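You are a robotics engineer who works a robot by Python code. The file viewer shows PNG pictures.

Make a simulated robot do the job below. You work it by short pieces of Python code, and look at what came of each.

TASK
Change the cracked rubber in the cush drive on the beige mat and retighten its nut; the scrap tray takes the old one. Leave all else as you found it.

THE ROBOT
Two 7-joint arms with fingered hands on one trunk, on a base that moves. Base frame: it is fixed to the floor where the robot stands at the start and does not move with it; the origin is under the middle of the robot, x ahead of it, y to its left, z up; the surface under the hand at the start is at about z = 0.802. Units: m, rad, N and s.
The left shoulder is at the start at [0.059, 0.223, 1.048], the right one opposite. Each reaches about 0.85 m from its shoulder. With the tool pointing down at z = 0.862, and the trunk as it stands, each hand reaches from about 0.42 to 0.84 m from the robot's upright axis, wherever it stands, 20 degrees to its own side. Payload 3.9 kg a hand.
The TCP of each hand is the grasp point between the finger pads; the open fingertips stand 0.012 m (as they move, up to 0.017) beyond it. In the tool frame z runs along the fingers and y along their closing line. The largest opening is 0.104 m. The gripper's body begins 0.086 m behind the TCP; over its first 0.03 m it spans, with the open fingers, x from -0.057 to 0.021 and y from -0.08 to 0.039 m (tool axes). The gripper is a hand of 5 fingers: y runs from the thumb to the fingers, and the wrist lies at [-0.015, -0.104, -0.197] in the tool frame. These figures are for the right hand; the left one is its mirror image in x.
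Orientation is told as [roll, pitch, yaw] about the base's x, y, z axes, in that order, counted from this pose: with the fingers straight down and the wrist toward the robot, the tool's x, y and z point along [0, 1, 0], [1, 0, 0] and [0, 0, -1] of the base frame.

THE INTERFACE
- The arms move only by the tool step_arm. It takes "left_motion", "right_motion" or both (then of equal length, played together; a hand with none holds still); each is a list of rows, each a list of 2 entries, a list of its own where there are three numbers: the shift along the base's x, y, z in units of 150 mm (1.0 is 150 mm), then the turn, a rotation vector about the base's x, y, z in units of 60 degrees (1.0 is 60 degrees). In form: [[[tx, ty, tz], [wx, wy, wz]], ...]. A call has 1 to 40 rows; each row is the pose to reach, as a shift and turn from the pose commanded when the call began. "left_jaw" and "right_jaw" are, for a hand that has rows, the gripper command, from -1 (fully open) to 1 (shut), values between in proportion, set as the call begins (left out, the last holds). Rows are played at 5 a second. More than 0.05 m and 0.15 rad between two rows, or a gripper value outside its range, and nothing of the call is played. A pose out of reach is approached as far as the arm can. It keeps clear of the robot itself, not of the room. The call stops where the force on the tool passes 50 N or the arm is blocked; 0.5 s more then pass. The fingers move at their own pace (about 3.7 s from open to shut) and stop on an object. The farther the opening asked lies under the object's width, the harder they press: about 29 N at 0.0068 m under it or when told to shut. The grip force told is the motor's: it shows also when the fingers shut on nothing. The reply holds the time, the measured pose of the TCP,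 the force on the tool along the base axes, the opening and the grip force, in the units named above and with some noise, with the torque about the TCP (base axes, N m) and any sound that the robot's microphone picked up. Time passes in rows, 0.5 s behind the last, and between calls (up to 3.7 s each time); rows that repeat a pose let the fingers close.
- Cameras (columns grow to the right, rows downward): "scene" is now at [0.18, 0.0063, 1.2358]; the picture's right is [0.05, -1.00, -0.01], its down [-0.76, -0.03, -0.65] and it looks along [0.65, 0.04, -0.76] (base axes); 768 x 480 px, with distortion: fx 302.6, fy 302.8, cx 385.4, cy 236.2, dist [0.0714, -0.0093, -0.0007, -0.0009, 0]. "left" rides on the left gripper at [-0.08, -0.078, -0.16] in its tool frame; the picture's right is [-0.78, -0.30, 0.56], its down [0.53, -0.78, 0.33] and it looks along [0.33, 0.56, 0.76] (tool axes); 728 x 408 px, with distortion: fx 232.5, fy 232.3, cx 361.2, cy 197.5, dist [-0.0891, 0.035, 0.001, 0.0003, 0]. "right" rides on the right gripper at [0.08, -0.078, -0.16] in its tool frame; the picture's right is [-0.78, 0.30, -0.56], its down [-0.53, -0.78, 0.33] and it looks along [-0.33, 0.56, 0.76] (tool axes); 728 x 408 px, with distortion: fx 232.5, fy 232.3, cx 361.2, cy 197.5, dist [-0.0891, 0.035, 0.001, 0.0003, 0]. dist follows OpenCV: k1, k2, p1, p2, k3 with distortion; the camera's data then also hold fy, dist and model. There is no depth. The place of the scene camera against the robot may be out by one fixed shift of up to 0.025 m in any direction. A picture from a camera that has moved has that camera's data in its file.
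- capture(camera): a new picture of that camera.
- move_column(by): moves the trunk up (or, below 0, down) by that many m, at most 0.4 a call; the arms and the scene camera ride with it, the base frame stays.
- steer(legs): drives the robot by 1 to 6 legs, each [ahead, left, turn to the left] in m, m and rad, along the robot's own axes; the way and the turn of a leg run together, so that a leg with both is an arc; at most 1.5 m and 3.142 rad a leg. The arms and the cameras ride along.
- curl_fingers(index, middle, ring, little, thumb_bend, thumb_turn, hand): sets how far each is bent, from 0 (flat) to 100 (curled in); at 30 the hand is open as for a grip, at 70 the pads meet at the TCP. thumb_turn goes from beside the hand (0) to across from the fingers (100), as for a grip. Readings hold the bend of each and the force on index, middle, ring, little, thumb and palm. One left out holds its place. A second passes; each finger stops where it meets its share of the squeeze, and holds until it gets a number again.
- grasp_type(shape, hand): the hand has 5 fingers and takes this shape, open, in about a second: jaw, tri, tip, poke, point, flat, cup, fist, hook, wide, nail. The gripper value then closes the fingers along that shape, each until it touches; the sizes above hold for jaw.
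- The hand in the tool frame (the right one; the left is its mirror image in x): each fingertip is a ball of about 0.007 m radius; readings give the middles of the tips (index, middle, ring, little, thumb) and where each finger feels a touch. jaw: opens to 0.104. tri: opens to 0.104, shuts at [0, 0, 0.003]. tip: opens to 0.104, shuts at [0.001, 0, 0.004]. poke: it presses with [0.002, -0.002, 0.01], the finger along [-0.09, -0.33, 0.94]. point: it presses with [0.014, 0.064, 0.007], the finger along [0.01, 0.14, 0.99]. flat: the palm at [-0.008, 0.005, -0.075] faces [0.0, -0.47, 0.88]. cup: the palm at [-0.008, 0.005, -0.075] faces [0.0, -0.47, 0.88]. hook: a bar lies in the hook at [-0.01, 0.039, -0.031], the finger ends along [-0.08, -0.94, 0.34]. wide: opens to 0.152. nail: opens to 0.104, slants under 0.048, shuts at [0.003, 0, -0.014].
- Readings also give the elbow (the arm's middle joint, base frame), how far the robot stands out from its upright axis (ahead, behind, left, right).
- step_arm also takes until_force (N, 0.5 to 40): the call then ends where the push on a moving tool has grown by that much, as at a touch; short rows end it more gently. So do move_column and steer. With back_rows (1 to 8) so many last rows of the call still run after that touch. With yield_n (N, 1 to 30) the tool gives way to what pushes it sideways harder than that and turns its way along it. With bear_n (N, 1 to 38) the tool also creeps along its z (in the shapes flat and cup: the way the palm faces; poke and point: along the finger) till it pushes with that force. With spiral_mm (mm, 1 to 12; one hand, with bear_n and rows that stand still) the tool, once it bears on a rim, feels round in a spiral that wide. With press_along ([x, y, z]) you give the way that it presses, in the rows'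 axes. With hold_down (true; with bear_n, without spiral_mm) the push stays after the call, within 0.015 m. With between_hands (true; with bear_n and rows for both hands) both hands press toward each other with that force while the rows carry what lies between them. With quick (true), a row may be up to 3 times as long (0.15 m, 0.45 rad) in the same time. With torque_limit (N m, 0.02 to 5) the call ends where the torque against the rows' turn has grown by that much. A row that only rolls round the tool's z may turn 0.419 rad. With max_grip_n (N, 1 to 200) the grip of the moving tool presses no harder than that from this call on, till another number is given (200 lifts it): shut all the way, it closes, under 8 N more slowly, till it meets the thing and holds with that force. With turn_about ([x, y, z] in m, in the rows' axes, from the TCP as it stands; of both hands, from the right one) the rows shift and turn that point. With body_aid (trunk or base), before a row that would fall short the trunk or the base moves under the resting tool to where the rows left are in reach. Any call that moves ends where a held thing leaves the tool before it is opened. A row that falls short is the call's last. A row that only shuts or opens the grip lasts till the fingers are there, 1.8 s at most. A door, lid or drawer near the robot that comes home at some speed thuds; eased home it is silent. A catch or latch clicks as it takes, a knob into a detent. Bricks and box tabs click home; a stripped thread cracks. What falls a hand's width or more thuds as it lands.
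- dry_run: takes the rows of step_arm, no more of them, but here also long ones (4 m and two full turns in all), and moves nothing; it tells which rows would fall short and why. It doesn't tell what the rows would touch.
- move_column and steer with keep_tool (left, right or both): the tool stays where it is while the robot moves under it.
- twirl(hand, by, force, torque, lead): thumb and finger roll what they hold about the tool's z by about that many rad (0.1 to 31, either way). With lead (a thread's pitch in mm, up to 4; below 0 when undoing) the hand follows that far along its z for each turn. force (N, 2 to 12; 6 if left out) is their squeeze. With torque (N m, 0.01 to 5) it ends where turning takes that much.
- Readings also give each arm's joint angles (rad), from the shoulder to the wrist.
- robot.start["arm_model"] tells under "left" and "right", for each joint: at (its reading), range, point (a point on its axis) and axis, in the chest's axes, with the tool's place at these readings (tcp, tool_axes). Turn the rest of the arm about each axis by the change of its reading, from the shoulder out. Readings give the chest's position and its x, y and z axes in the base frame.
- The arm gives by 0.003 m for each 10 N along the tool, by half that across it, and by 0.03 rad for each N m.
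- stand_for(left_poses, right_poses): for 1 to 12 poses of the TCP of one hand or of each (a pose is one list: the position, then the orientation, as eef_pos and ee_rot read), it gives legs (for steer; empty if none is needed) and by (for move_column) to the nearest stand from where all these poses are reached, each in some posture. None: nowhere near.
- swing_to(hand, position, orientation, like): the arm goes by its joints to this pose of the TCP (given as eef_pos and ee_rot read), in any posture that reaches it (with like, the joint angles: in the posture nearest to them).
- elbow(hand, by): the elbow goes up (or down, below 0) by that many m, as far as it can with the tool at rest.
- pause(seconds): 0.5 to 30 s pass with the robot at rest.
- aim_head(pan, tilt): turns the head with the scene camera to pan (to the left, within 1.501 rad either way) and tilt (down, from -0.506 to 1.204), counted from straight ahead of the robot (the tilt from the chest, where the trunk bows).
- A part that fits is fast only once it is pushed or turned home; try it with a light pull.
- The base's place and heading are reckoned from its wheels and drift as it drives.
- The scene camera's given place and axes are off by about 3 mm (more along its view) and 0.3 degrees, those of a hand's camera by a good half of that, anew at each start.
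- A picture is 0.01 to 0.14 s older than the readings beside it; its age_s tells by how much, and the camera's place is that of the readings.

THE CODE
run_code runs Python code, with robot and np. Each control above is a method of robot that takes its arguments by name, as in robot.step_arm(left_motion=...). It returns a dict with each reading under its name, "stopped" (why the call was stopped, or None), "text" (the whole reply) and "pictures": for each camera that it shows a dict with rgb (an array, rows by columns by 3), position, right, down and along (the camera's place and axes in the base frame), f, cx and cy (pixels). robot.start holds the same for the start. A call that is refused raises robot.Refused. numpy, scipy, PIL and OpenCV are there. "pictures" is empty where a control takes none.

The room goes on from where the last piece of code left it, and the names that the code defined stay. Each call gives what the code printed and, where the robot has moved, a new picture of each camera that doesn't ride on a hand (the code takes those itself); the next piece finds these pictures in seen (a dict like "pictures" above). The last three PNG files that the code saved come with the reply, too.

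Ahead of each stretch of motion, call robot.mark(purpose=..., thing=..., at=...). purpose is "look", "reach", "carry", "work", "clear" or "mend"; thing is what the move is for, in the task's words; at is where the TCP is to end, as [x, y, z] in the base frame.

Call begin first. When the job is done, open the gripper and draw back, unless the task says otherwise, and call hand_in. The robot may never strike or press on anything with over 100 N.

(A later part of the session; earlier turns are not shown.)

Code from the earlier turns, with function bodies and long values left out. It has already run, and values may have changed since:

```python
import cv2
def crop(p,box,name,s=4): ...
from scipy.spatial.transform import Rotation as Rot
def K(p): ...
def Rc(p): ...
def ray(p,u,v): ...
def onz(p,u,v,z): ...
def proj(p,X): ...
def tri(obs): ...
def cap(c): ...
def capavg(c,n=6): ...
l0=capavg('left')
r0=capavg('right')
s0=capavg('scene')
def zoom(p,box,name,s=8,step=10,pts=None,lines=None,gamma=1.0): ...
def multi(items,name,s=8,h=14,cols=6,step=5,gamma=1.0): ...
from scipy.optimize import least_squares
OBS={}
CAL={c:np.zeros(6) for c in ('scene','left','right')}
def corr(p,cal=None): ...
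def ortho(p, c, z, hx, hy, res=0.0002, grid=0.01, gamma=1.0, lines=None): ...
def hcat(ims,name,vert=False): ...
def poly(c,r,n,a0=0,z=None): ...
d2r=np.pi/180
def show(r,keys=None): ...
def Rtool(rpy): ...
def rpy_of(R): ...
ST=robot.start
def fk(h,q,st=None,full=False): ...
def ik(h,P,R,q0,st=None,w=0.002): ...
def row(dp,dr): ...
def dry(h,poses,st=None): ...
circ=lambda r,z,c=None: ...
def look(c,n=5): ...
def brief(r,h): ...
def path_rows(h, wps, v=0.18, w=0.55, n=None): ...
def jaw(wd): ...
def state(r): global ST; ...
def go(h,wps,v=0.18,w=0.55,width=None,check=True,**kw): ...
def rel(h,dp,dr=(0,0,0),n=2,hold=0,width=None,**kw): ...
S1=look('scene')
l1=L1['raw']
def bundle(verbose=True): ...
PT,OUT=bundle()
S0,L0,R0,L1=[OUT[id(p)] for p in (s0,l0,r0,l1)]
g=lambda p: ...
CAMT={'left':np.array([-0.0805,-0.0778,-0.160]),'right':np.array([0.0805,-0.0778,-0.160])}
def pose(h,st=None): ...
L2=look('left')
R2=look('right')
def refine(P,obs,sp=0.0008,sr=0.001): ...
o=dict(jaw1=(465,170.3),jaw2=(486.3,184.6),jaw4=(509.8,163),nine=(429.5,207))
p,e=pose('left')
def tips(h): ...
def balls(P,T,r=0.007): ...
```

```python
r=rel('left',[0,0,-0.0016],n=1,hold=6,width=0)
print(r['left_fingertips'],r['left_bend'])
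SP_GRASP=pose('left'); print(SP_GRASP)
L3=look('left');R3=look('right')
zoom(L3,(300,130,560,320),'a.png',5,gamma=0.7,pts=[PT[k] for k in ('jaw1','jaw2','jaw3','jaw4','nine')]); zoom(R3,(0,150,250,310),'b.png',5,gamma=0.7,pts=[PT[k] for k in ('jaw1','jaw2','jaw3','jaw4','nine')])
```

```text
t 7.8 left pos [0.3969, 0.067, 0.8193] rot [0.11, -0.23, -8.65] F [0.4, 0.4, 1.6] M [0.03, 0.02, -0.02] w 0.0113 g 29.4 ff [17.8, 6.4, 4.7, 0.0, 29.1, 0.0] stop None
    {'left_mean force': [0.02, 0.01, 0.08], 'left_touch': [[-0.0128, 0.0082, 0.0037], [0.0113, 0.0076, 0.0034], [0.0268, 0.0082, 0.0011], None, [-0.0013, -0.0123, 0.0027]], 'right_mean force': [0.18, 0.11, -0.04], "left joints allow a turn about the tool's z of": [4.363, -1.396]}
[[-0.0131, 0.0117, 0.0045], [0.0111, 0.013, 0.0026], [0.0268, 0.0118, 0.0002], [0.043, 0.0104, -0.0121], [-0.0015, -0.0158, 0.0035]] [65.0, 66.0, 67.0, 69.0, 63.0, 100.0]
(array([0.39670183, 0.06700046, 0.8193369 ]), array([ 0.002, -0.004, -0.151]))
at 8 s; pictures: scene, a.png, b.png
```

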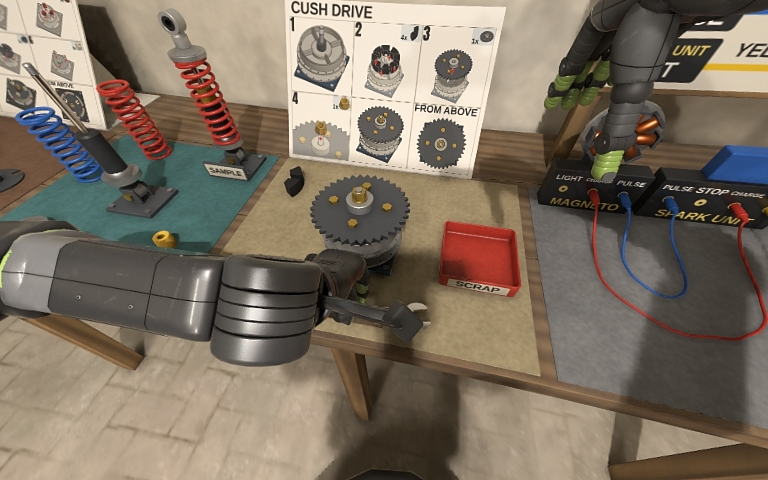

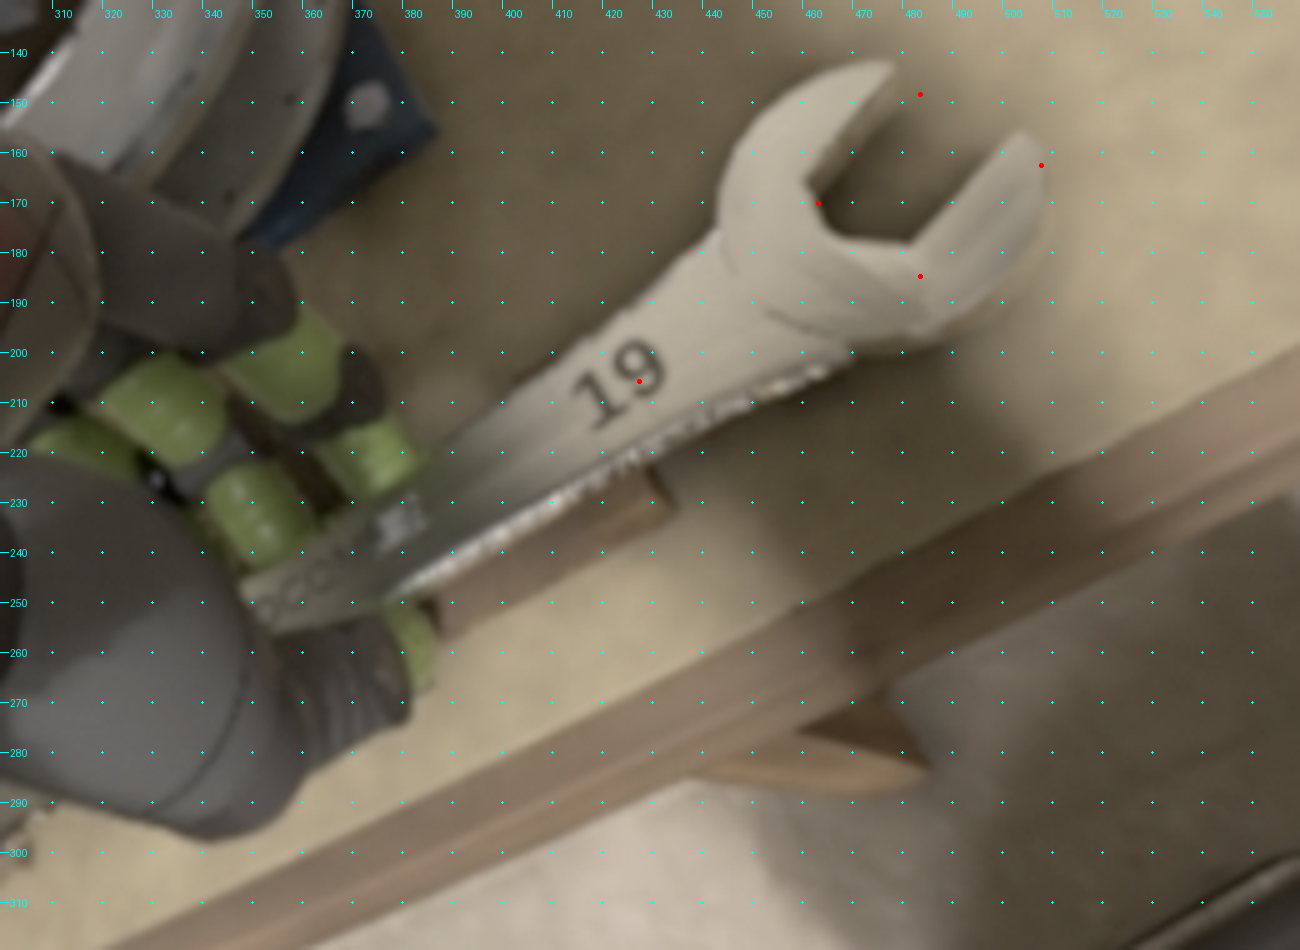

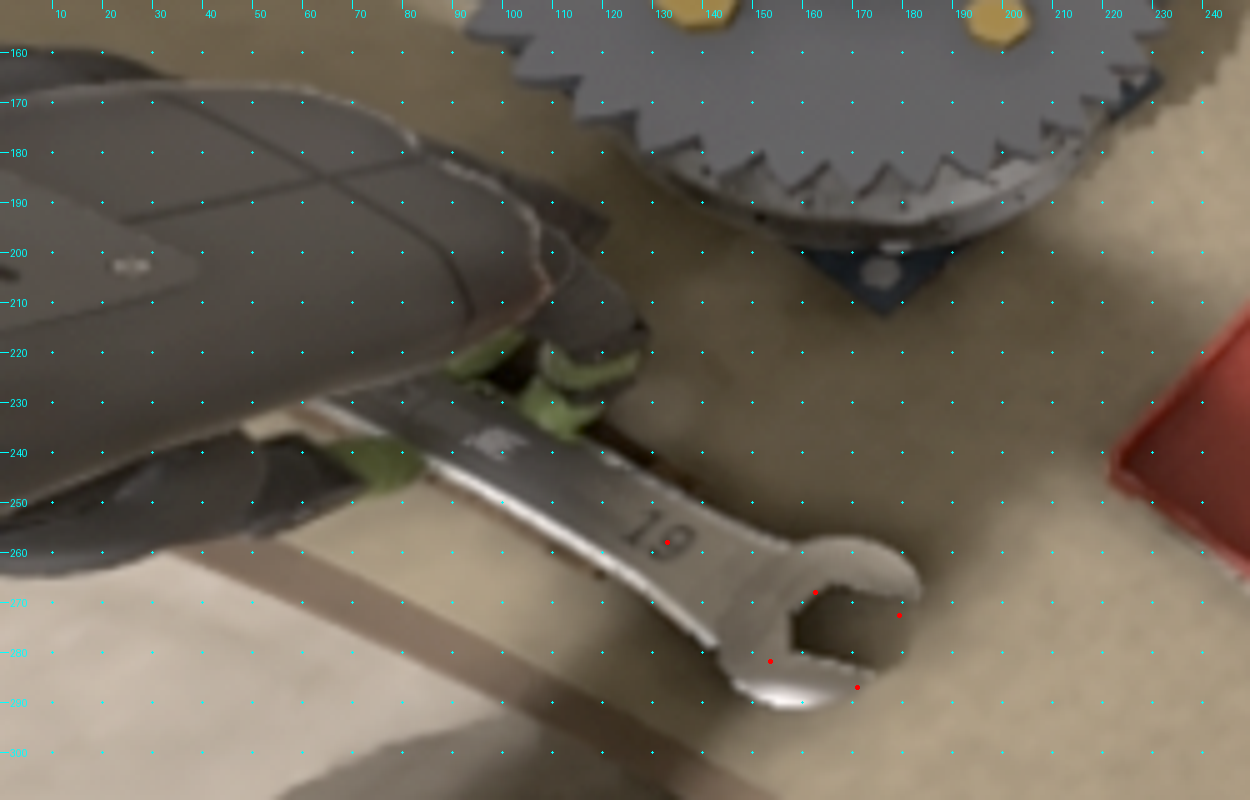

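```python
robot.mark(purpose='carry',thing='spanner',at=[0.616,0.119,0.924])
r=go('left',[[0.393,0.067,0.87,0,0,-8.7],[0.405,0.08,0.95,0,0,-11],[0.53,0.15,0.965,0,0,-33],[0.637,0.147,0.926,0,0,-56]],v=0.16)
print(r['left_fingertips'],r['left_joint angles'])
L4=look('left');R4=look('right');S4=look('scene')
zoom(L4,(340,40,600,280),'a.png',5,gamma=0.8); zoom(R4,(100,40,300,190),'b.png',6,gamma=0.8); zoom(S4,(290,130,410,230),'c.png',9,gamma=0.8)
```

```text
t 11.1 left pos [0.6367, 0.1457, 0.9252] rot [-0.17, 0.17, -56.04] F [-0.3, -0.6, -1.3] M [0.0, -0.01, -0.03] w 0.0102 g 29.6 ff [16.9, 7.9, 3.9, 0.0, 28.6, 0.0] stop None
    {'left_touch': [[-0.0069, 0.0093, 0.0045], [0.0107, 0.008, 0.0025], [0.0267, 0.0077, 0.0005], None, [0.0001, -0.0111, 0.0037]], "left joints allow a turn about the tool's z of": [0.873, -2.793]}
[[-0.0068, 0.0134, 0.0041], [0.0111, 0.013, 0.0026], [0.0282, 0.0111, 0.0005], [0.0435, 0.0093, -0.0113], [-0.0008, -0.0146, 0.0032]] [1.644, 0.585, -1.127, 1.25, 1.587, -1.307, -0.36]
at 11 s; pictures: scene, a.png, b.png, c.png
```

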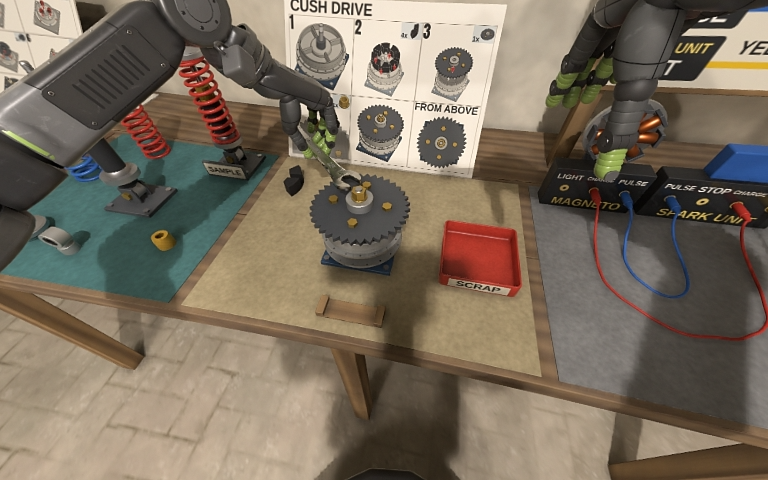

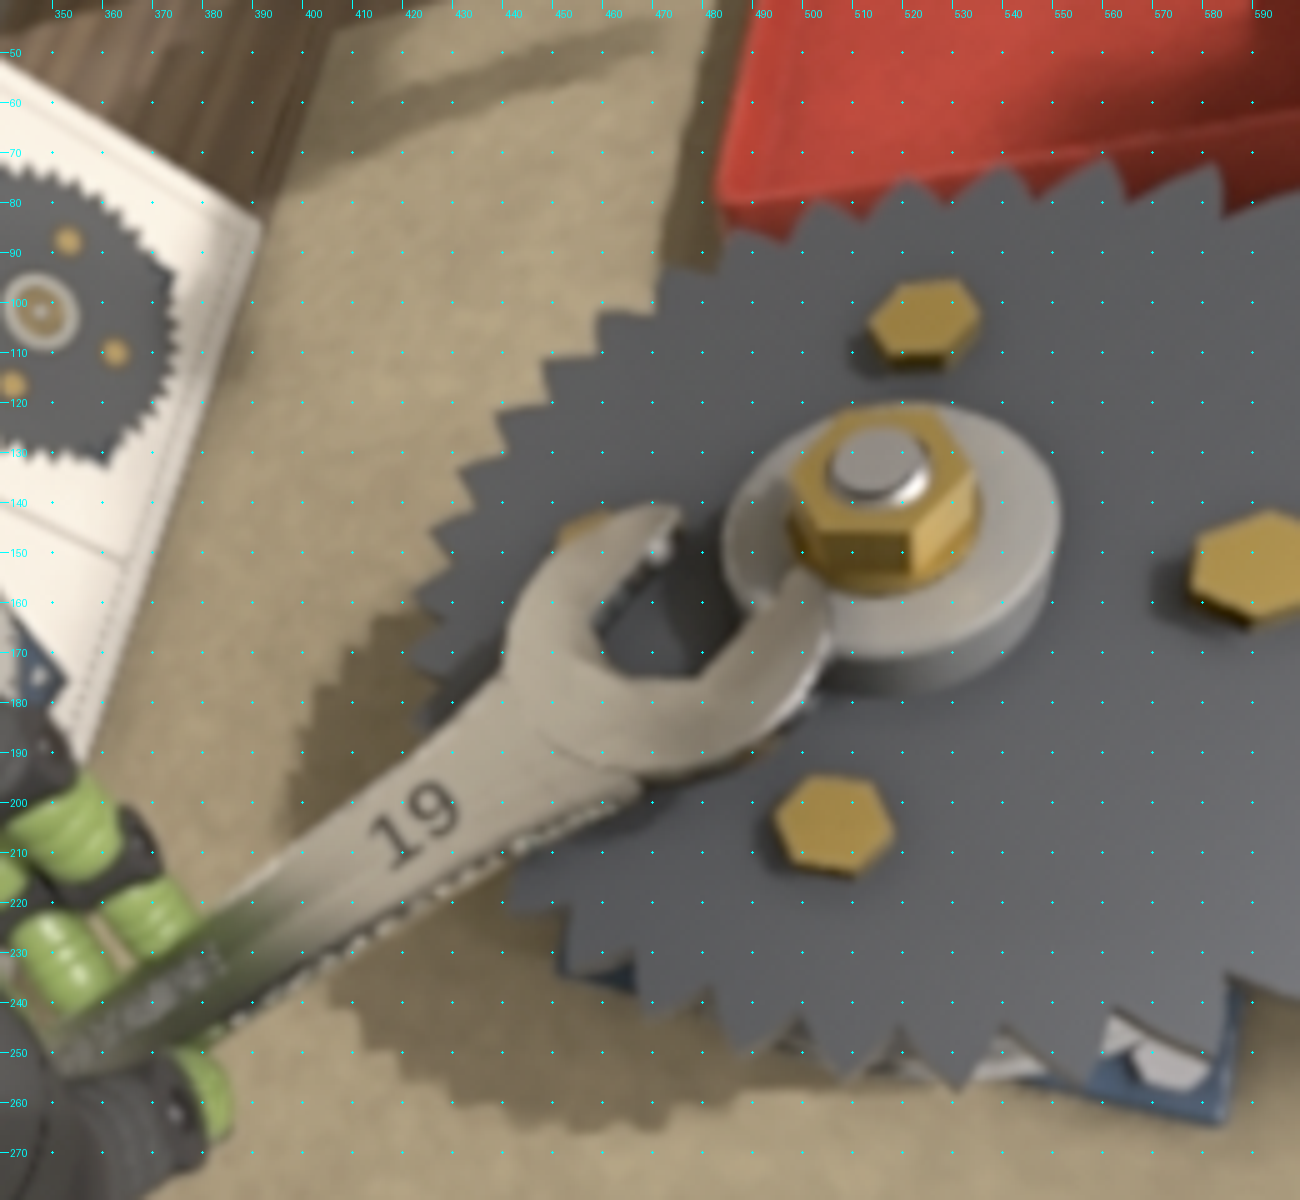

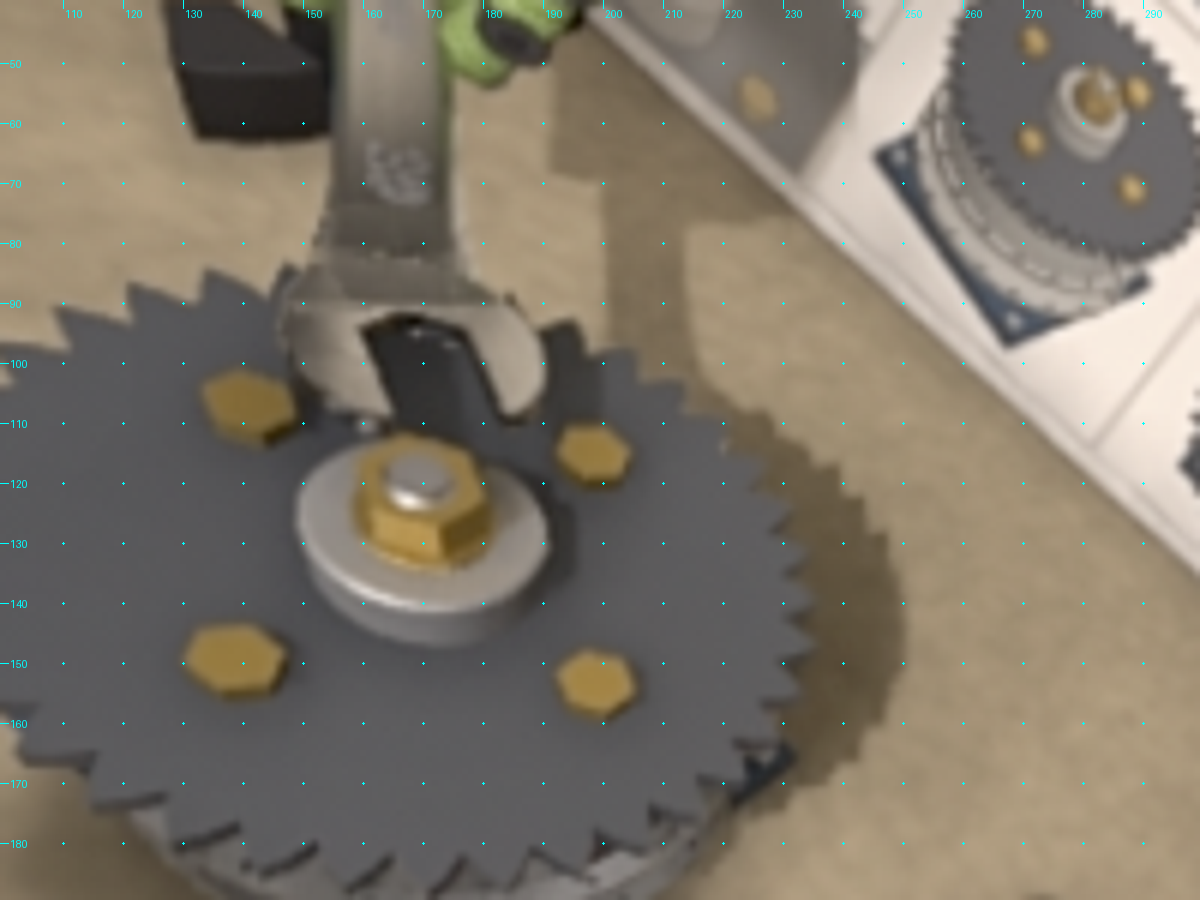

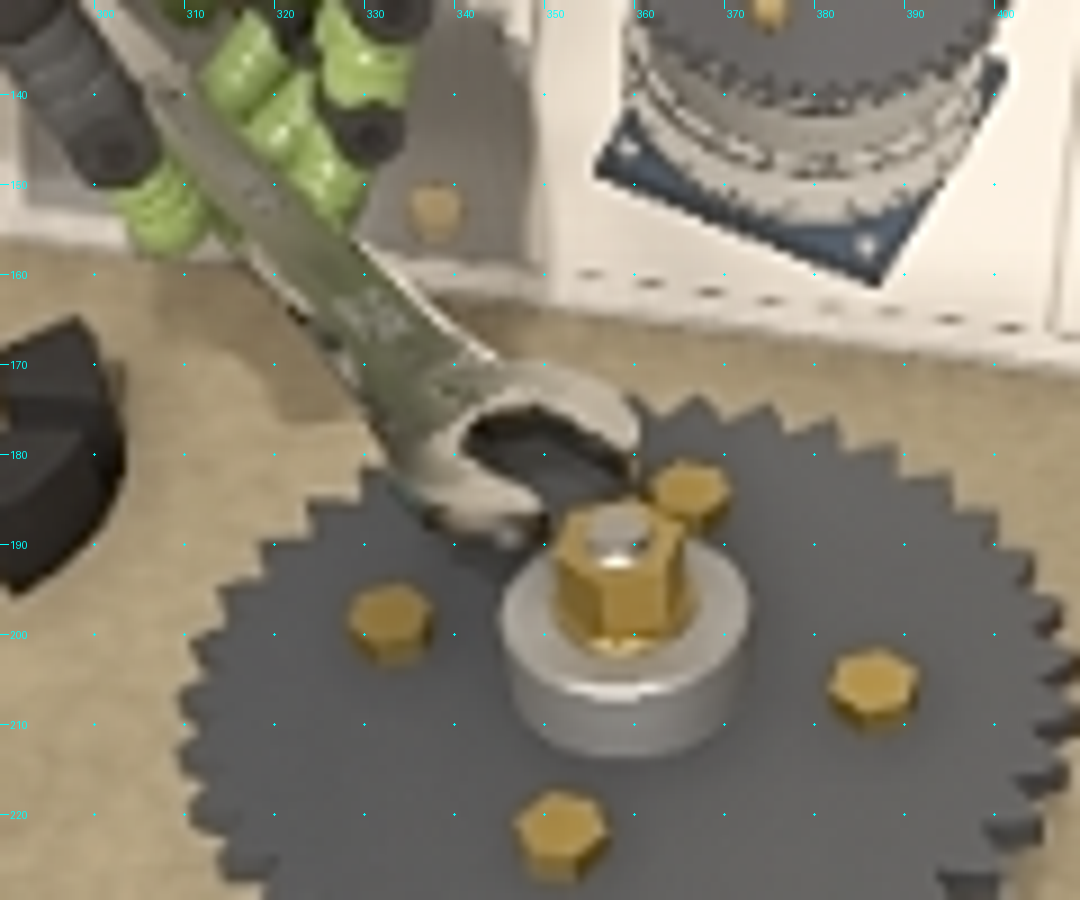

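```python
from scipy import ndimage as ndi
def goldc(P,X,rad=0.0095):
    uv=proj(P,poly(X,rad,24)); u0,v0=np.floor(uv.min(0)).astype(int)-3; u1,v1=np.ceil(uv.max(0)).astype(int)+4
    if u0<0 or v0<0 or u1>P['rgb'].shape[1] or v1>P['rgb'].shape[0]: return None
    a=cv2.resize(P['rgb'][v0:v1,u0:u1].astype(np.float32),None,fx=6,fy=6,interpolation=cv2.INTER_CUBIC)
    c=(proj(P,X)[0]-[u0,v0]+.5)*6; ci=a[int(c[1]),int(c[0])]
    m=(a[...,0]>0.8*ci[0])&(a[...,0]-a[...,2]>0.5*(ci[0]-ci[2]))
    lab,n=ndi.label(m); m=lab==lab[int(c[1]),int(c[0])]
    yy,xx=np.nonzero(m); return np.array([(xx.mean()+.5)/6-.5+u0,(yy.mean()+.5)/6-.5+v0])
def reg(P,names,extra=[]):
    obs=[(PT['b_'+n],goldc(P,PT['b_'+n])) for n in names]; print([o[1].round(1) for o in obs]); return refine(P,obs+extra,0.001,0.0015)
for P,ns in ((L4,['left','near','right']),(R4,['far','near','right']),(S4,['far','near','right'])):
    for n in ns: OBS['b_'+n].append((P['raw'],*goldc(P,PT['b_'+n])))
OBS['b_stud'].append((L4['raw'],514.7,131.3))
OBS['postR'].append((L4['raw'],391.8,84.3))
PT,OUT=bundle()
L4,R4,S4=[OUT[id(P['raw'])] for P in (L4,R4,S4)]
C=np.mean([PT['b_'+n] for n in ('far','left','near','right')],0)[:2]; print(C)
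hx=[poly([*C,0],0.01097,6,-9*d2r)]
hcat([ortho(q,(0.55,0.082),0.9265,0.035,0.035,0.00013,0.005,lines=hx) for q in (S4,L4,R4)],'a.png')
hcat([zoom(L4,(435,115,545,200),'/tmp/1.jpg',9,5),zoom(R4,(140,75,200,140),'/tmp/1.jpg',10,5)],'b.png')
```

```text
scene [ 0.0054 -0.0033 -0.0098 -0.0029  0.0003 -0.0002]
left [-0.002   0.0006  0.0018 -0.0015  0.0003 -0.0007]
right [ 0.0001  0.0023 -0.0017  0.0022 -0.001  -0.0052]
zt 0.8024951045045398 cost 38.06413412087291 215
[[ 0.     -0.     -0.0001 -0.0001  0.0003  0.0001]
 [ 0.0003 -0.0004  0.     -0.0005 -0.0004  0.    ]
 [-0.0001 -0.0004  0.0001 -0.0003 -0.0002  0.0001]
 [-0.0002  0.0003 -0.      0.0002  0.0002  0.0002]
 [ 0.     -0.      0.0001  0.     -0.0001 -0.0001]
 [-0.0003  0.0006  0.0001  0.0004  0.0001  0.0001]
 [ 0.0004 -0.     -0.0002  0.0003  0.0001  0.    ]]
b_far [0.5749 0.0564 0.9025] [[-0.1, 0.1], [-0.1, -0.0], [-0.0, 0.2], [-0.2, 0.0], [1.1, -1.4]]
b_left [0.5384 0.1053 0.9029] [[0.1, -0.0], [0.1, -0.1], [-0.2, 0.4], [-0.1, 0.0], [-0.1, 0.0]]
b_near [0.4894 0.0694 0.903 ] [[0.0, 0.0], [-0.1, 0.1], [0.1, 0.1], [-0.1, 0.0], [-0.0, -0.1], [0.0, -0.0], [-0.2, 0.1]]
b_right [0.5255 0.0203 0.9028] [[-0.1, 0.2], [0.1, 0.1], [0.3, 0.0], [-0.3, -0.0], [-0.1, -0.0], [0.0, 0.0], [-0.2, 0.2]]
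b_stud [0.5322 0.0631 0.9297] [[-0.2, 0.2], [-0.0, -0.1], [-0.1, -0.2], [0.2, -0.6], [0.1, 0.1]]
m_FL [0.4003 0.326  0.8024] [[-0.4, 0.0], [0.3, -0.4]]
m_t1 [0.4035 0.3458 0.8025] [[-0.0, -0.1], [0.0, 0.1]]
m_t2 [0.7879 0.2874 0.8025] [[-0.0, 0.5], [-0.2, -0.2]]
m_FR [ 0.3208 -0.1881  0.8025] [[-0.2, -0.0], [0.2, 0.2]]
m_g [ 0.317  -0.2085  0.8025] [[0.2, 0.1], [-0.2, -0.4]]
m_BR [ 0.7062 -0.2478  0.8025] [[0.1, 0.3], [0.0, -0.3]]
postL [0.7892 0.2539 0.8113] [[0.2, -0.1], [0.0, 0.3], [0.0, -0.1]]
postR [ 0.7222 -0.1532  0.8053] [[-0.1, -0.7], [0.2, 0.1], [0.4, 0.2]]
bush [0.5133 0.4049 0.8271] [[-0.1, 0.1], [0.0, -0.1]]
plL [0.489  0.1213 0.8147] [[-0.1, 0.1], [0.0, -0.2]]
plR [0.4731 0.0202 0.8149] [[-0.1, -0.3], [-0.1, -0.1], [0.4, 0.0]]
ring [0.4118 0.1691 0.8248] [[0.2, -0.2], [-0.0, 0.3]]
jaw1 [ 0.3903 -0.0236  0.8201] [[-0.8, 0.1], [-0.0, -0.1], [0.2, -0.2]]
jaw2 [ 0.3719 -0.0256  0.8206] [[0.1, 0.2], [0.1, 0.3], [-0.3, -0.1]]
jaw3 [ 0.3933 -0.0441  0.82  ] [[0.0, -1.1], [-0.0, -0.1], [0.2, 0.2]]
jaw4 [ 0.3737 -0.0466  0.8199] [[0.2, -0.1], [0.1, 0.5], [-0.2, 0.1]]
nine [0.3877 0.0123 0.8177] [[0.3, 0.2], [0.0, 0.1], [-0.3, 0.0]]
blk [0.3883 0.1087 0.8142] [[0.7, -0.4], [-0.1, -0.6], [0.3, 0.9]]
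[0.53203746 0.06287706]
at 11 s; pictures: a.png, b.png
```

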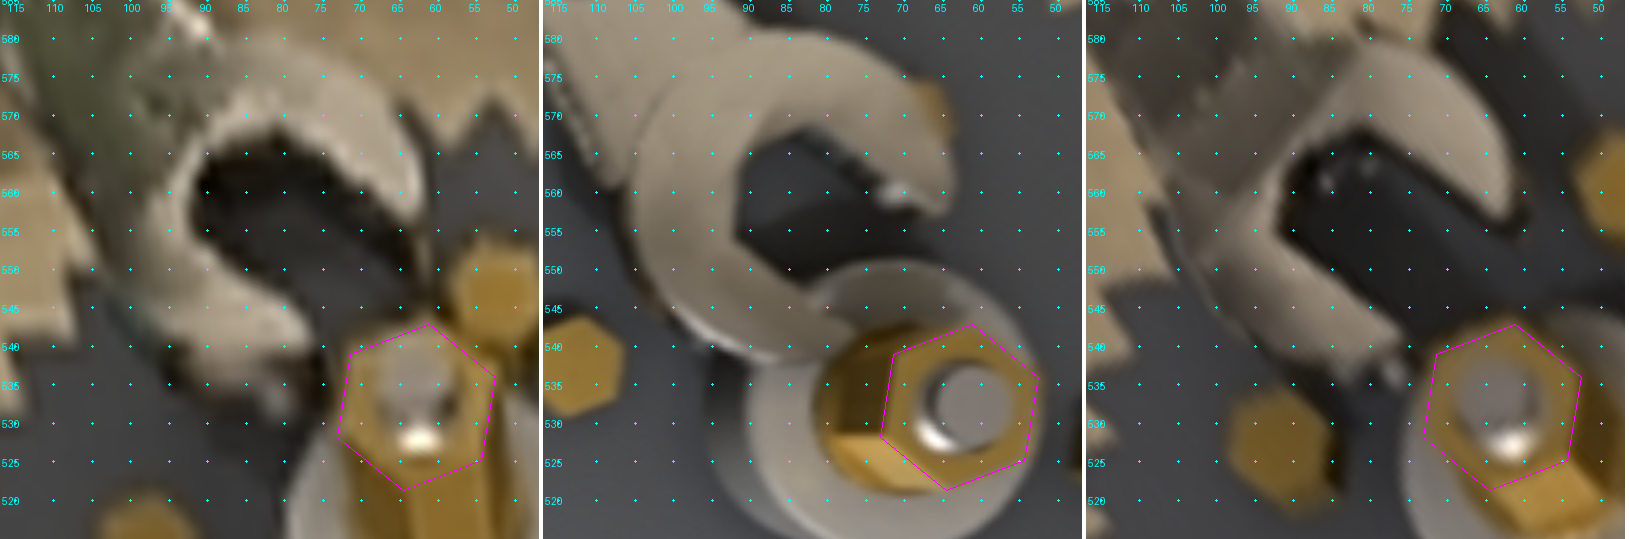

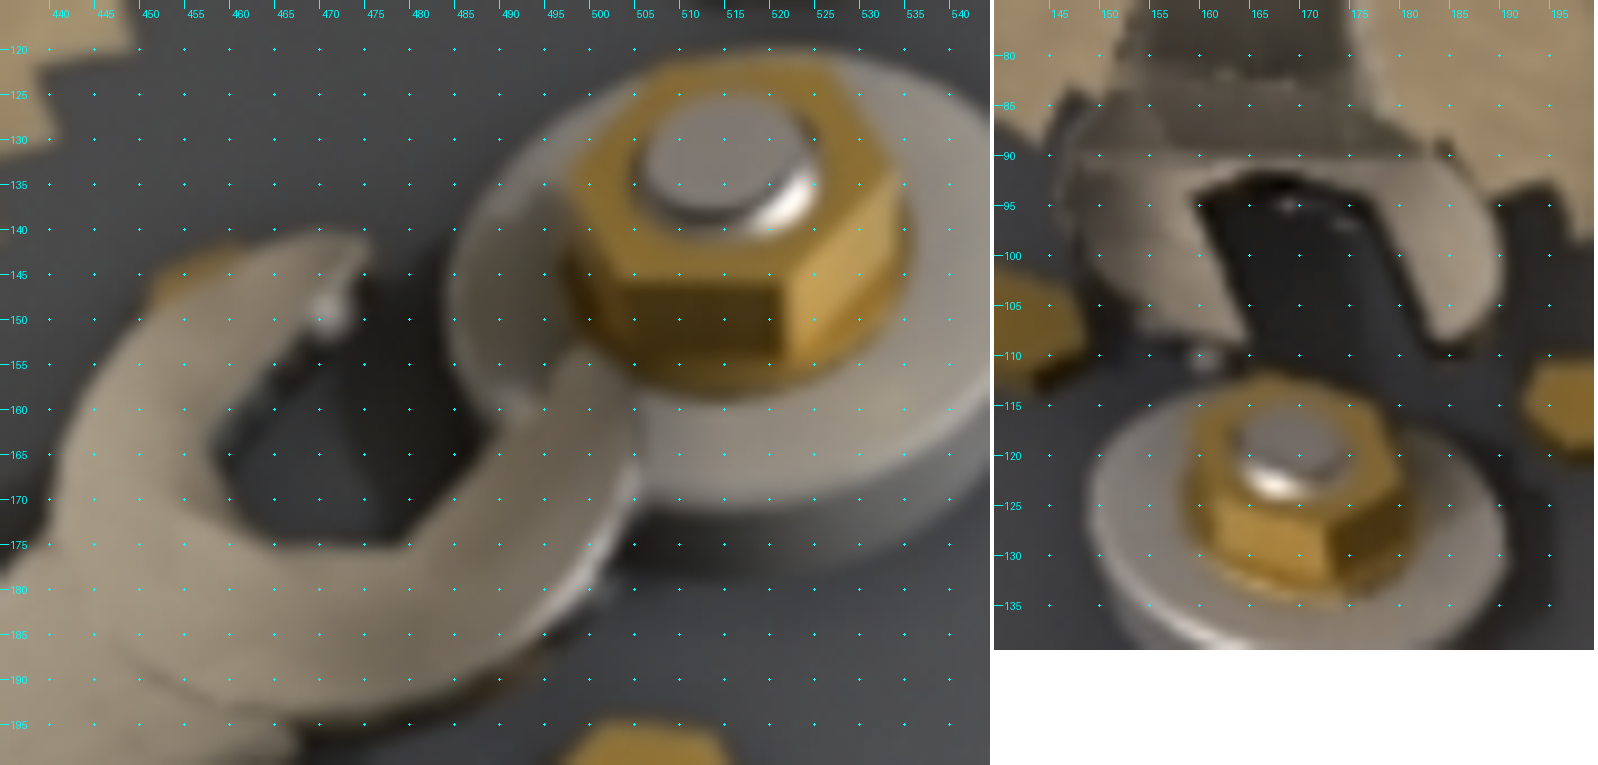

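```python
OBS['b_far'].pop()
def jawfit(obs):
    J=[]
    for o in obs:
        X,e=tri(o); J.append(X); print(X.round(4),e)
    J=np.array(J); d=(J[2]-J[0]+J[3]-J[1]); a=np.arctan2(d[1],d[0]); u=np.array([np.cos(a),np.sin(a),0]); nn=np.array([-u[1],u[0],0])
    c=(J[0]+J[1])/2+0.0056*u; c+=nn*((J.mean(0)-c)@nn); c[2]=J[:,2].mean()
    print('heading',a/d2r,'gap',(J[0]-J[1])@nn,(J[2]-J[3])@nn,'centre',c.round(4),'nut along',(C-c[:2])@u[:2],'across',(C-c[:2])@nn[:2])
    return c,a
jc,ja=jawfit([[(L4,457.3,164),(R4,177.3,94.7)],[(L4,479,175.2),(R4,158.7,94.2)],[(L4,476,140.7),(R4,183.5,109.3)],[(L4,499,152.7),(R4,165.2,109.3)]])
def jawline(c,a,g=0.0098,L=0.016):
    u=np.array([np.cos(a),np.sin(a),0]); nn=np.array([-u[1],u[0],0])
    return [c+L*u+g*nn,c-0.0056*u+g*nn,c-0.0113*u,c-0.0056*u-g*nn,c+L*u-g*nn]
ln=[jawline(jc,ja,L=0.045),poly([*C,0.9268],0.01097,6,-9*d2r),poly([*C,0.9145],0.01097,6,-9*d2r),circ(0.0125,0.9125),circ(0.021,0.9115)]
hcat([zoom(L4,(435,115,545,200),'/tmp/1.jpg',9,5,lines=ln),zoom(R4,(140,75,200,140),'/tmp/1.jpg',10,5,lines=ln)],'b.png')
p,e=pose('left'); print(p,Rtool(e).T@(jc-p))
```

```text
[0.5695 0.0815 0.9249] [array([-0.1, -0. ]), array([-0.,  0.])]
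[0.5539 0.0925 0.9271] [array([0., 0.]), array([ 0., -0.])]
[0.5568 0.0635 0.9246] [array([0.4, 0.1]), array([ 0.2, -0.1])]
[0.5419 0.0756 0.9254] [array([0., 0.]), array([ 0., -0.])]
heading -125.3581721913697 gap 0.019129588728761436 0.019234390525865945 centre [0.5584 0.0824 0.9255] nut along 0.031206536057833797 across -0.01023258742972171
[0.63613177 0.14498933 0.92531327] [-0.09939922  0.00850061  0.00010648]
at 11 s; pictures: b.png
```

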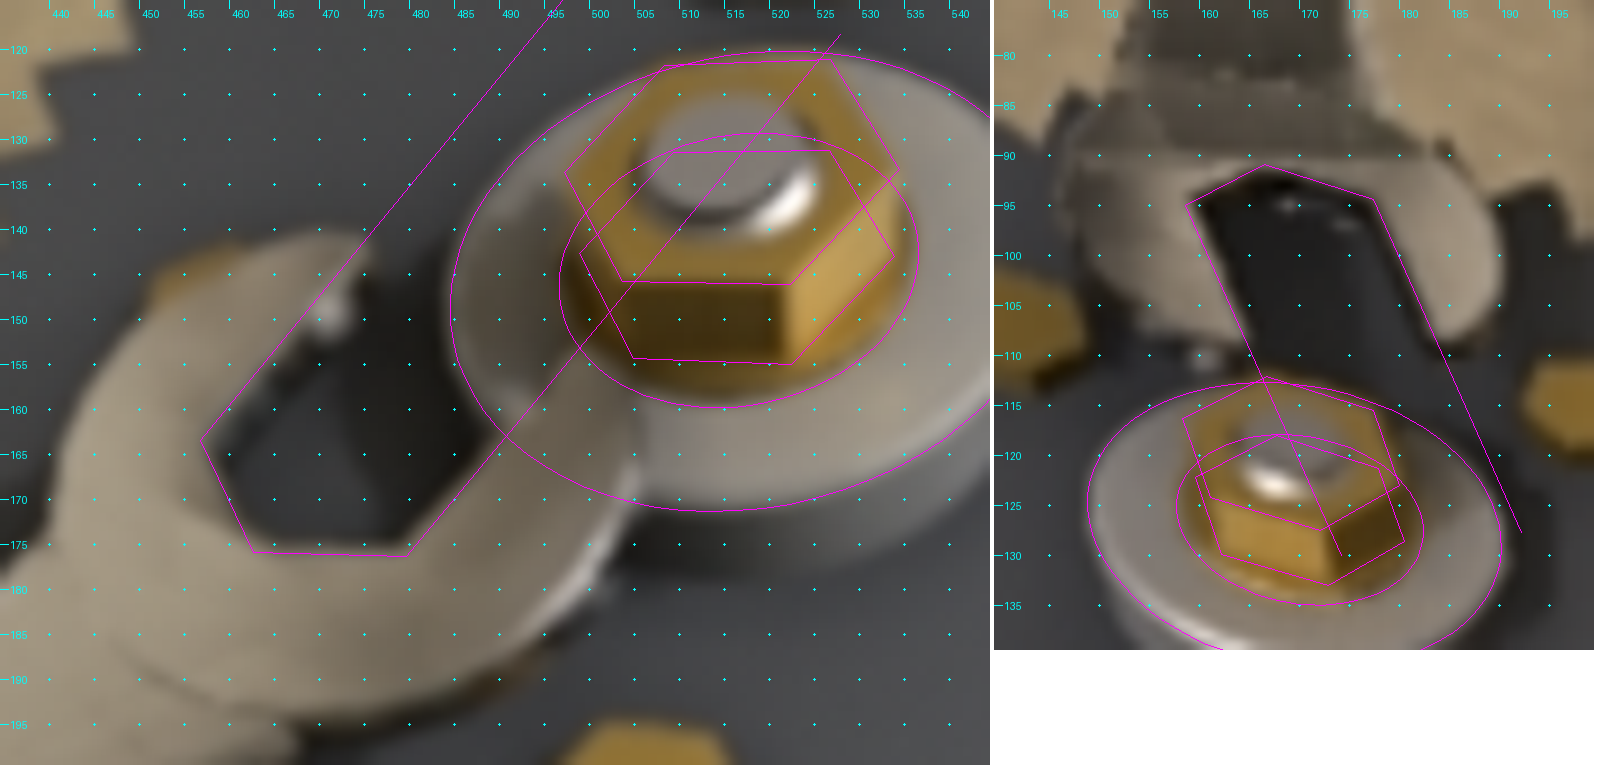

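```python
def rz(a): return Rot.from_rotvec([0,0,a*d2r]).as_matrix()
def about(h,pt,dp,da,n,hold=0,ease=False,**kw):
    # shift the point pt (rides with the tool) by dp and turn about it by da (deg, about z)
    p,e=pose(h); off=np.array(pt)-p; rows=[]
    for i in range(1,n+1):
        s=i/n
        if ease: s=s-0.5*np.sin(2*np.pi*s)/(2*np.pi)
        rows.append(row(np.array(dp)*s+off-rz(da*s)@off,[0,0,da*s*d2r]))
    r=robot.step_arm(**{h+'_motion':rows+[rows[-1]]*hold},**kw); brief(r,h); state(r); return r
dirv=lambda a:np.array([np.cos(a*d2r),np.sin(a*d2r),0])
tgt=np.r_[C,0.9248]+0.0235*dirv(51)
r=about('left',jc,tgt-jc,-2.8,4)
L5=reg(look('left'),['left','near','right']);R5=reg(look('right'),['far','near','right'])
ln=[jawline(tgt,-129*d2r,L=0.03),poly([*C,0.9268],0.01097,6,-9*d2r)]
hcat([zoom(L5,(435,110,530,200),'/tmp/1.jpg',9,5,lines=ln),zoom(R5,(140,80,200,140),'/tmp/1.jpg',11,5,lines=ln)],'b.png')
```

```text
t 12.2 left pos [0.6296, 0.1416, 0.9231] rot [0.0, 0.17, -58.61] F [0.6, -1.0, -1.3] M [0.03, -0.03, 0.0] w 0.0101 g 28.9 ff [16.3, 7.9, 4.9, 0.1, 29.2, 0.0] stop None
    {'left_touch': [[-0.0065, 0.0092, 0.0043], [0.0114, 0.0081, 0.0032], [0.0266, 0.0071, 0.001], None, [0.0001, -0.0114, 0.0023]], "left joints allow a turn about the tool's z of": [0.873, -2.967]}
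[array([492.4, 203.6]), array([570.6, 149.7]), array([505.6, 104.4])]
refine [-0.0005  0.0001  0.0001  0.0003  0.0002 -0.0005] [-0.3 -0.2  0.3  0.1 -0.   0.2]
[array([198.6, 114.9]), array([138.6, 149.1]), array([198.9, 153.2])]
refine [-0.0002  0.0004 -0.      0.0003  0.0002  0.0002] [-0.1  0.1  0.  -0.1  0.  -0. ]
at 12 s; pictures: scene, b.png
```

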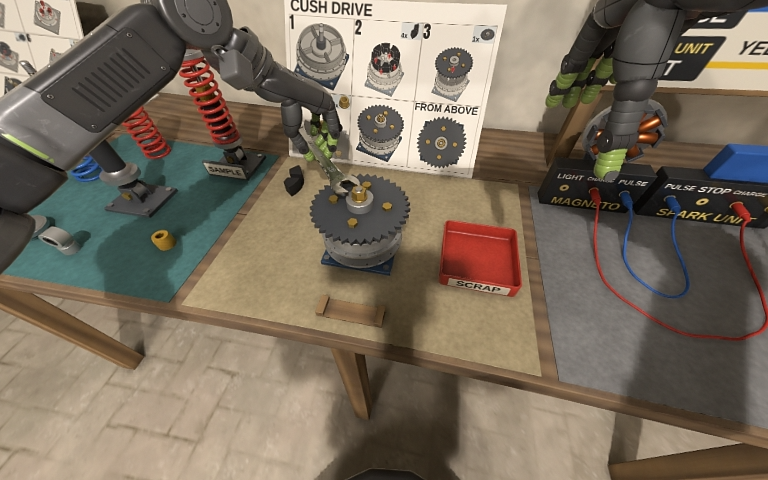

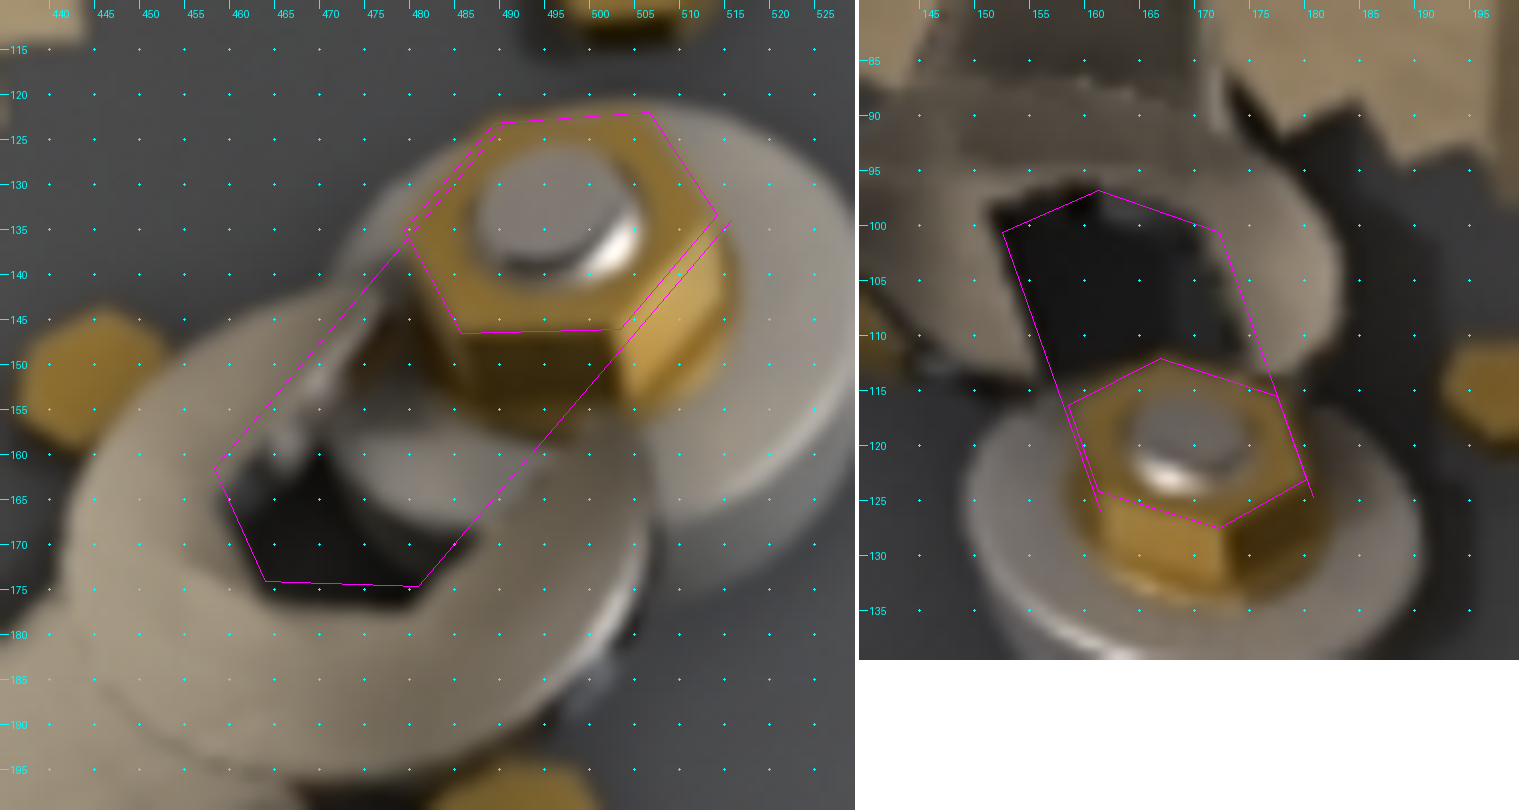

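```python
jc,ja=jawfit([[(L5,458.3,165.5),(R5,170,99)],[(L5,480,177),(R5,150.8,98.6)],[(L5,477.2,142.3),(R5,175.8,114)],[(L5,500.5,154.5),(R5,156.3,114.5)]])
u=dirv(-129); nn=dirv(-39); d=np.r_[C,jc[2]]-jc; al,ac=d@u,d@nn; print(al,ac)
assert abs(ac)<0.002 and abs(ja/d2r+129)<2.5 and 0.9225<jc[2]<0.927
robot.mark(purpose='work',thing='nut',at=list(pose('left')[0]+d))
rows=[row(nn*ac+u*s,[0,0,0]) for s in np.r_[0.0015,0.003,0.005,np.linspace(0.008,al,6)]]
r=robot.step_arm(left_motion=rows,until_force=5); brief(r,'left'); state(r)
L6=look('left');R6=reg(look('right'),['far','near','right'])
hcat([zoom(L6,(425,115,520,205),'/tmp/1.jpg',9,5),zoom(R6,(135,80,200,145),'/tmp/1.jpg',11,5)],'b.png')
```

```text
[0.5581 0.0825 0.9246] [array([-0.2, -0.1]), array([-0.1,  0. ])]
[0.5432 0.0938 0.926 ] [array([0., 0.]), array([ 0., -0.])]
[0.5449 0.0651 0.924 ] [array([-0., -0.]), array([-0.,  0.])]
[0.5302 0.0776 0.9238] [array([0.2, 0.1]), array([ 0.1, -0. ])]
heading -127.97099797288428 gap 0.018714937205275433 0.019281843752995312 centre [0.5472 0.0837 0.9246] nut along 0.025781083579042043 across 0.0008654352333913671
0.025761384015327522 0.0013282854616286357
t 13.9 left pos [0.6257, 0.136, 0.9246] rot [-0.06, 0.23, -58.67] F [-1.4, -0.9, -1.6] M [-0.04, -0.01, 0.04] w 0.0098 g 29.3 ff [16.3, 6.8, 4.2, 0.0, 26.6, 0.0] stop stopped in row 6 (left hand): the force on the tool changed by as much as was asked; the commanded pose now lies on the row's line, as far along as the tool got
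    {'left_touch': [[-0.0072, 0.0097, 0.0042], [0.0106, 0.0076, 0.0028], [0.0275, 0.0059, 0.0008], None, [-0.0006, -0.0123, 0.0031]], "left joints allow a turn about the tool's z of": [0.873, -2.967], 'stopped in row 6 (left hand)': "the force on the tool changed by as much as was asked; the commanded pose now lies on the row's line, as far along as the tool got"}
[array([198.6, 114.9]), array([138.3, 149. ]), array([198.7, 153.1])]
refine [-0.0001  0.0004 -0.0001  0.0002  0.0001  0.0004] [-0.3  0.   0.1 -0.   0.1 -0. ]
at 14 s; pictures: scene, b.png
```

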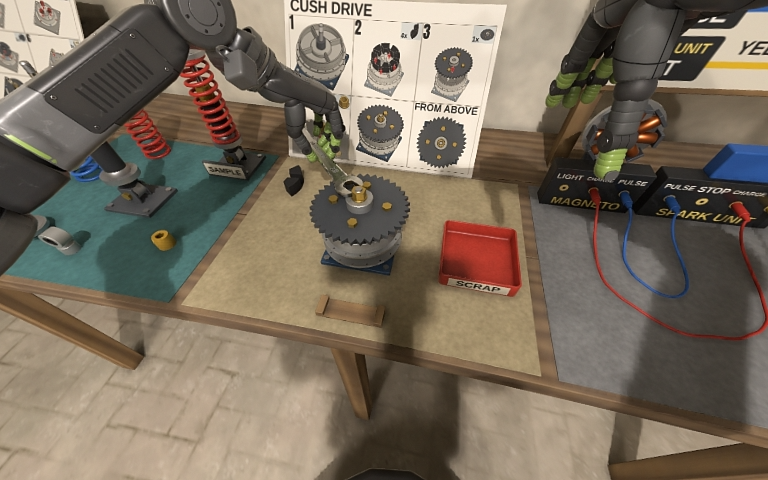

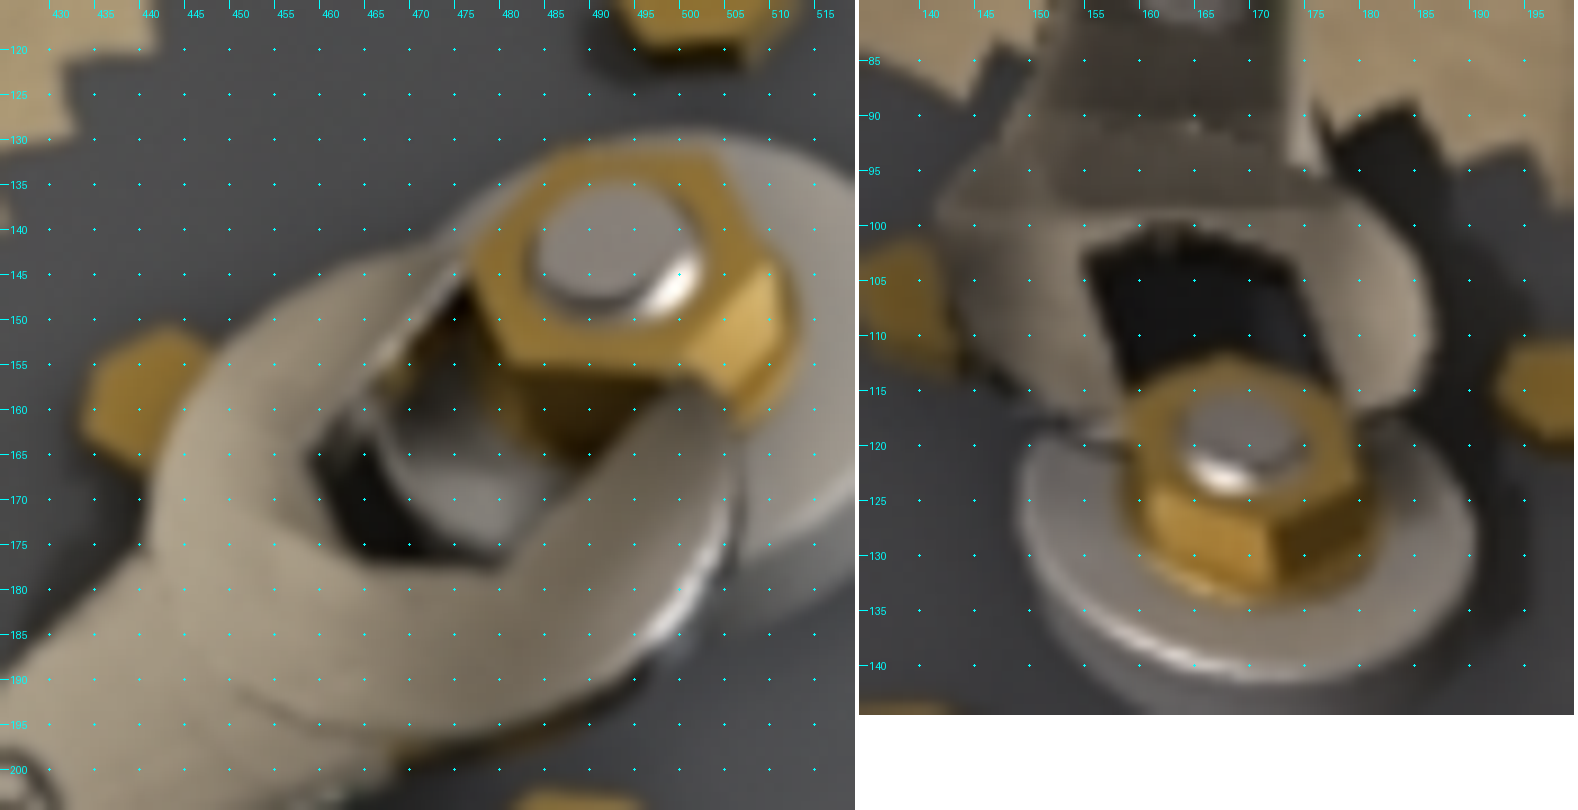

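```python
L6=reg(L6,['near','right'],[(PT['b_stud'],(493,141.2))])
jc,ja=jawfit([[(L6,458,165.7),(R6,174,103.5)],[(L6,480,177.6),(R6,154.3,102.8)],[(L6,476.5,142.3),(R6,179.5,117.3)],[(L6,500,156),(R6,159.3,118)]])
ln=[jawline(np.r_[C,0.9246]+0.02*dirv(51),-129*d2r,g=0.0095,L=0.03),poly([*C,0.9246],0.01097,6,-9*d2r)]
S6=reg(look('scene'),['near','right'])
hcat([zoom(L6,(450,125,520,190),'/tmp/1.jpg',12,5,lines=ln),zoom(R6,(145,92,190,137),'/tmp/1.jpg',16,5,lines=ln)],'b.png')
hcat([ortho(q,(0.54,0.072),0.9246,0.022,0.022,0.00008,0.005,lines=ln[:1],gamma=0.7) for q in (S6,L6,R6)],'a.png')
```

```text
[array([566.8, 159.3]), array([503.1, 112.2])]
refine [ 0.0003  0.0003  0.0011 -0.0001  0.0003  0.0002] [ 0.3 -0.1  0.1  0.  -0.5  0.1]
[0.5563 0.0758 0.924 ] [array([0., 0.]), array([ 0., -0.])]
[0.541  0.0879 0.926 ] [array([0.1, 0. ]), array([ 0., -0.])]
[0.5432 0.0589 0.925 ] [array([-0.1, -0. ]), array([-0.1,  0. ])]
[0.5282 0.0723 0.9242] [array([0.2, 0.1]), array([ 0.1, -0.1])]
heading -128.5754703161961 gap 0.01948943771823147 0.020048533978684294 centre [0.5452 0.0774 0.9248] nut along 0.019604678738461438 across -0.001209897529325106
[array([351.7, 221.3]), array([386.5, 205.2])]
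refine [-0.      0.0001 -0.      0.0001  0.      0.0001] [ 0. -0. -0.  0.]
at 14 s; pictures: b.png, a.png
```

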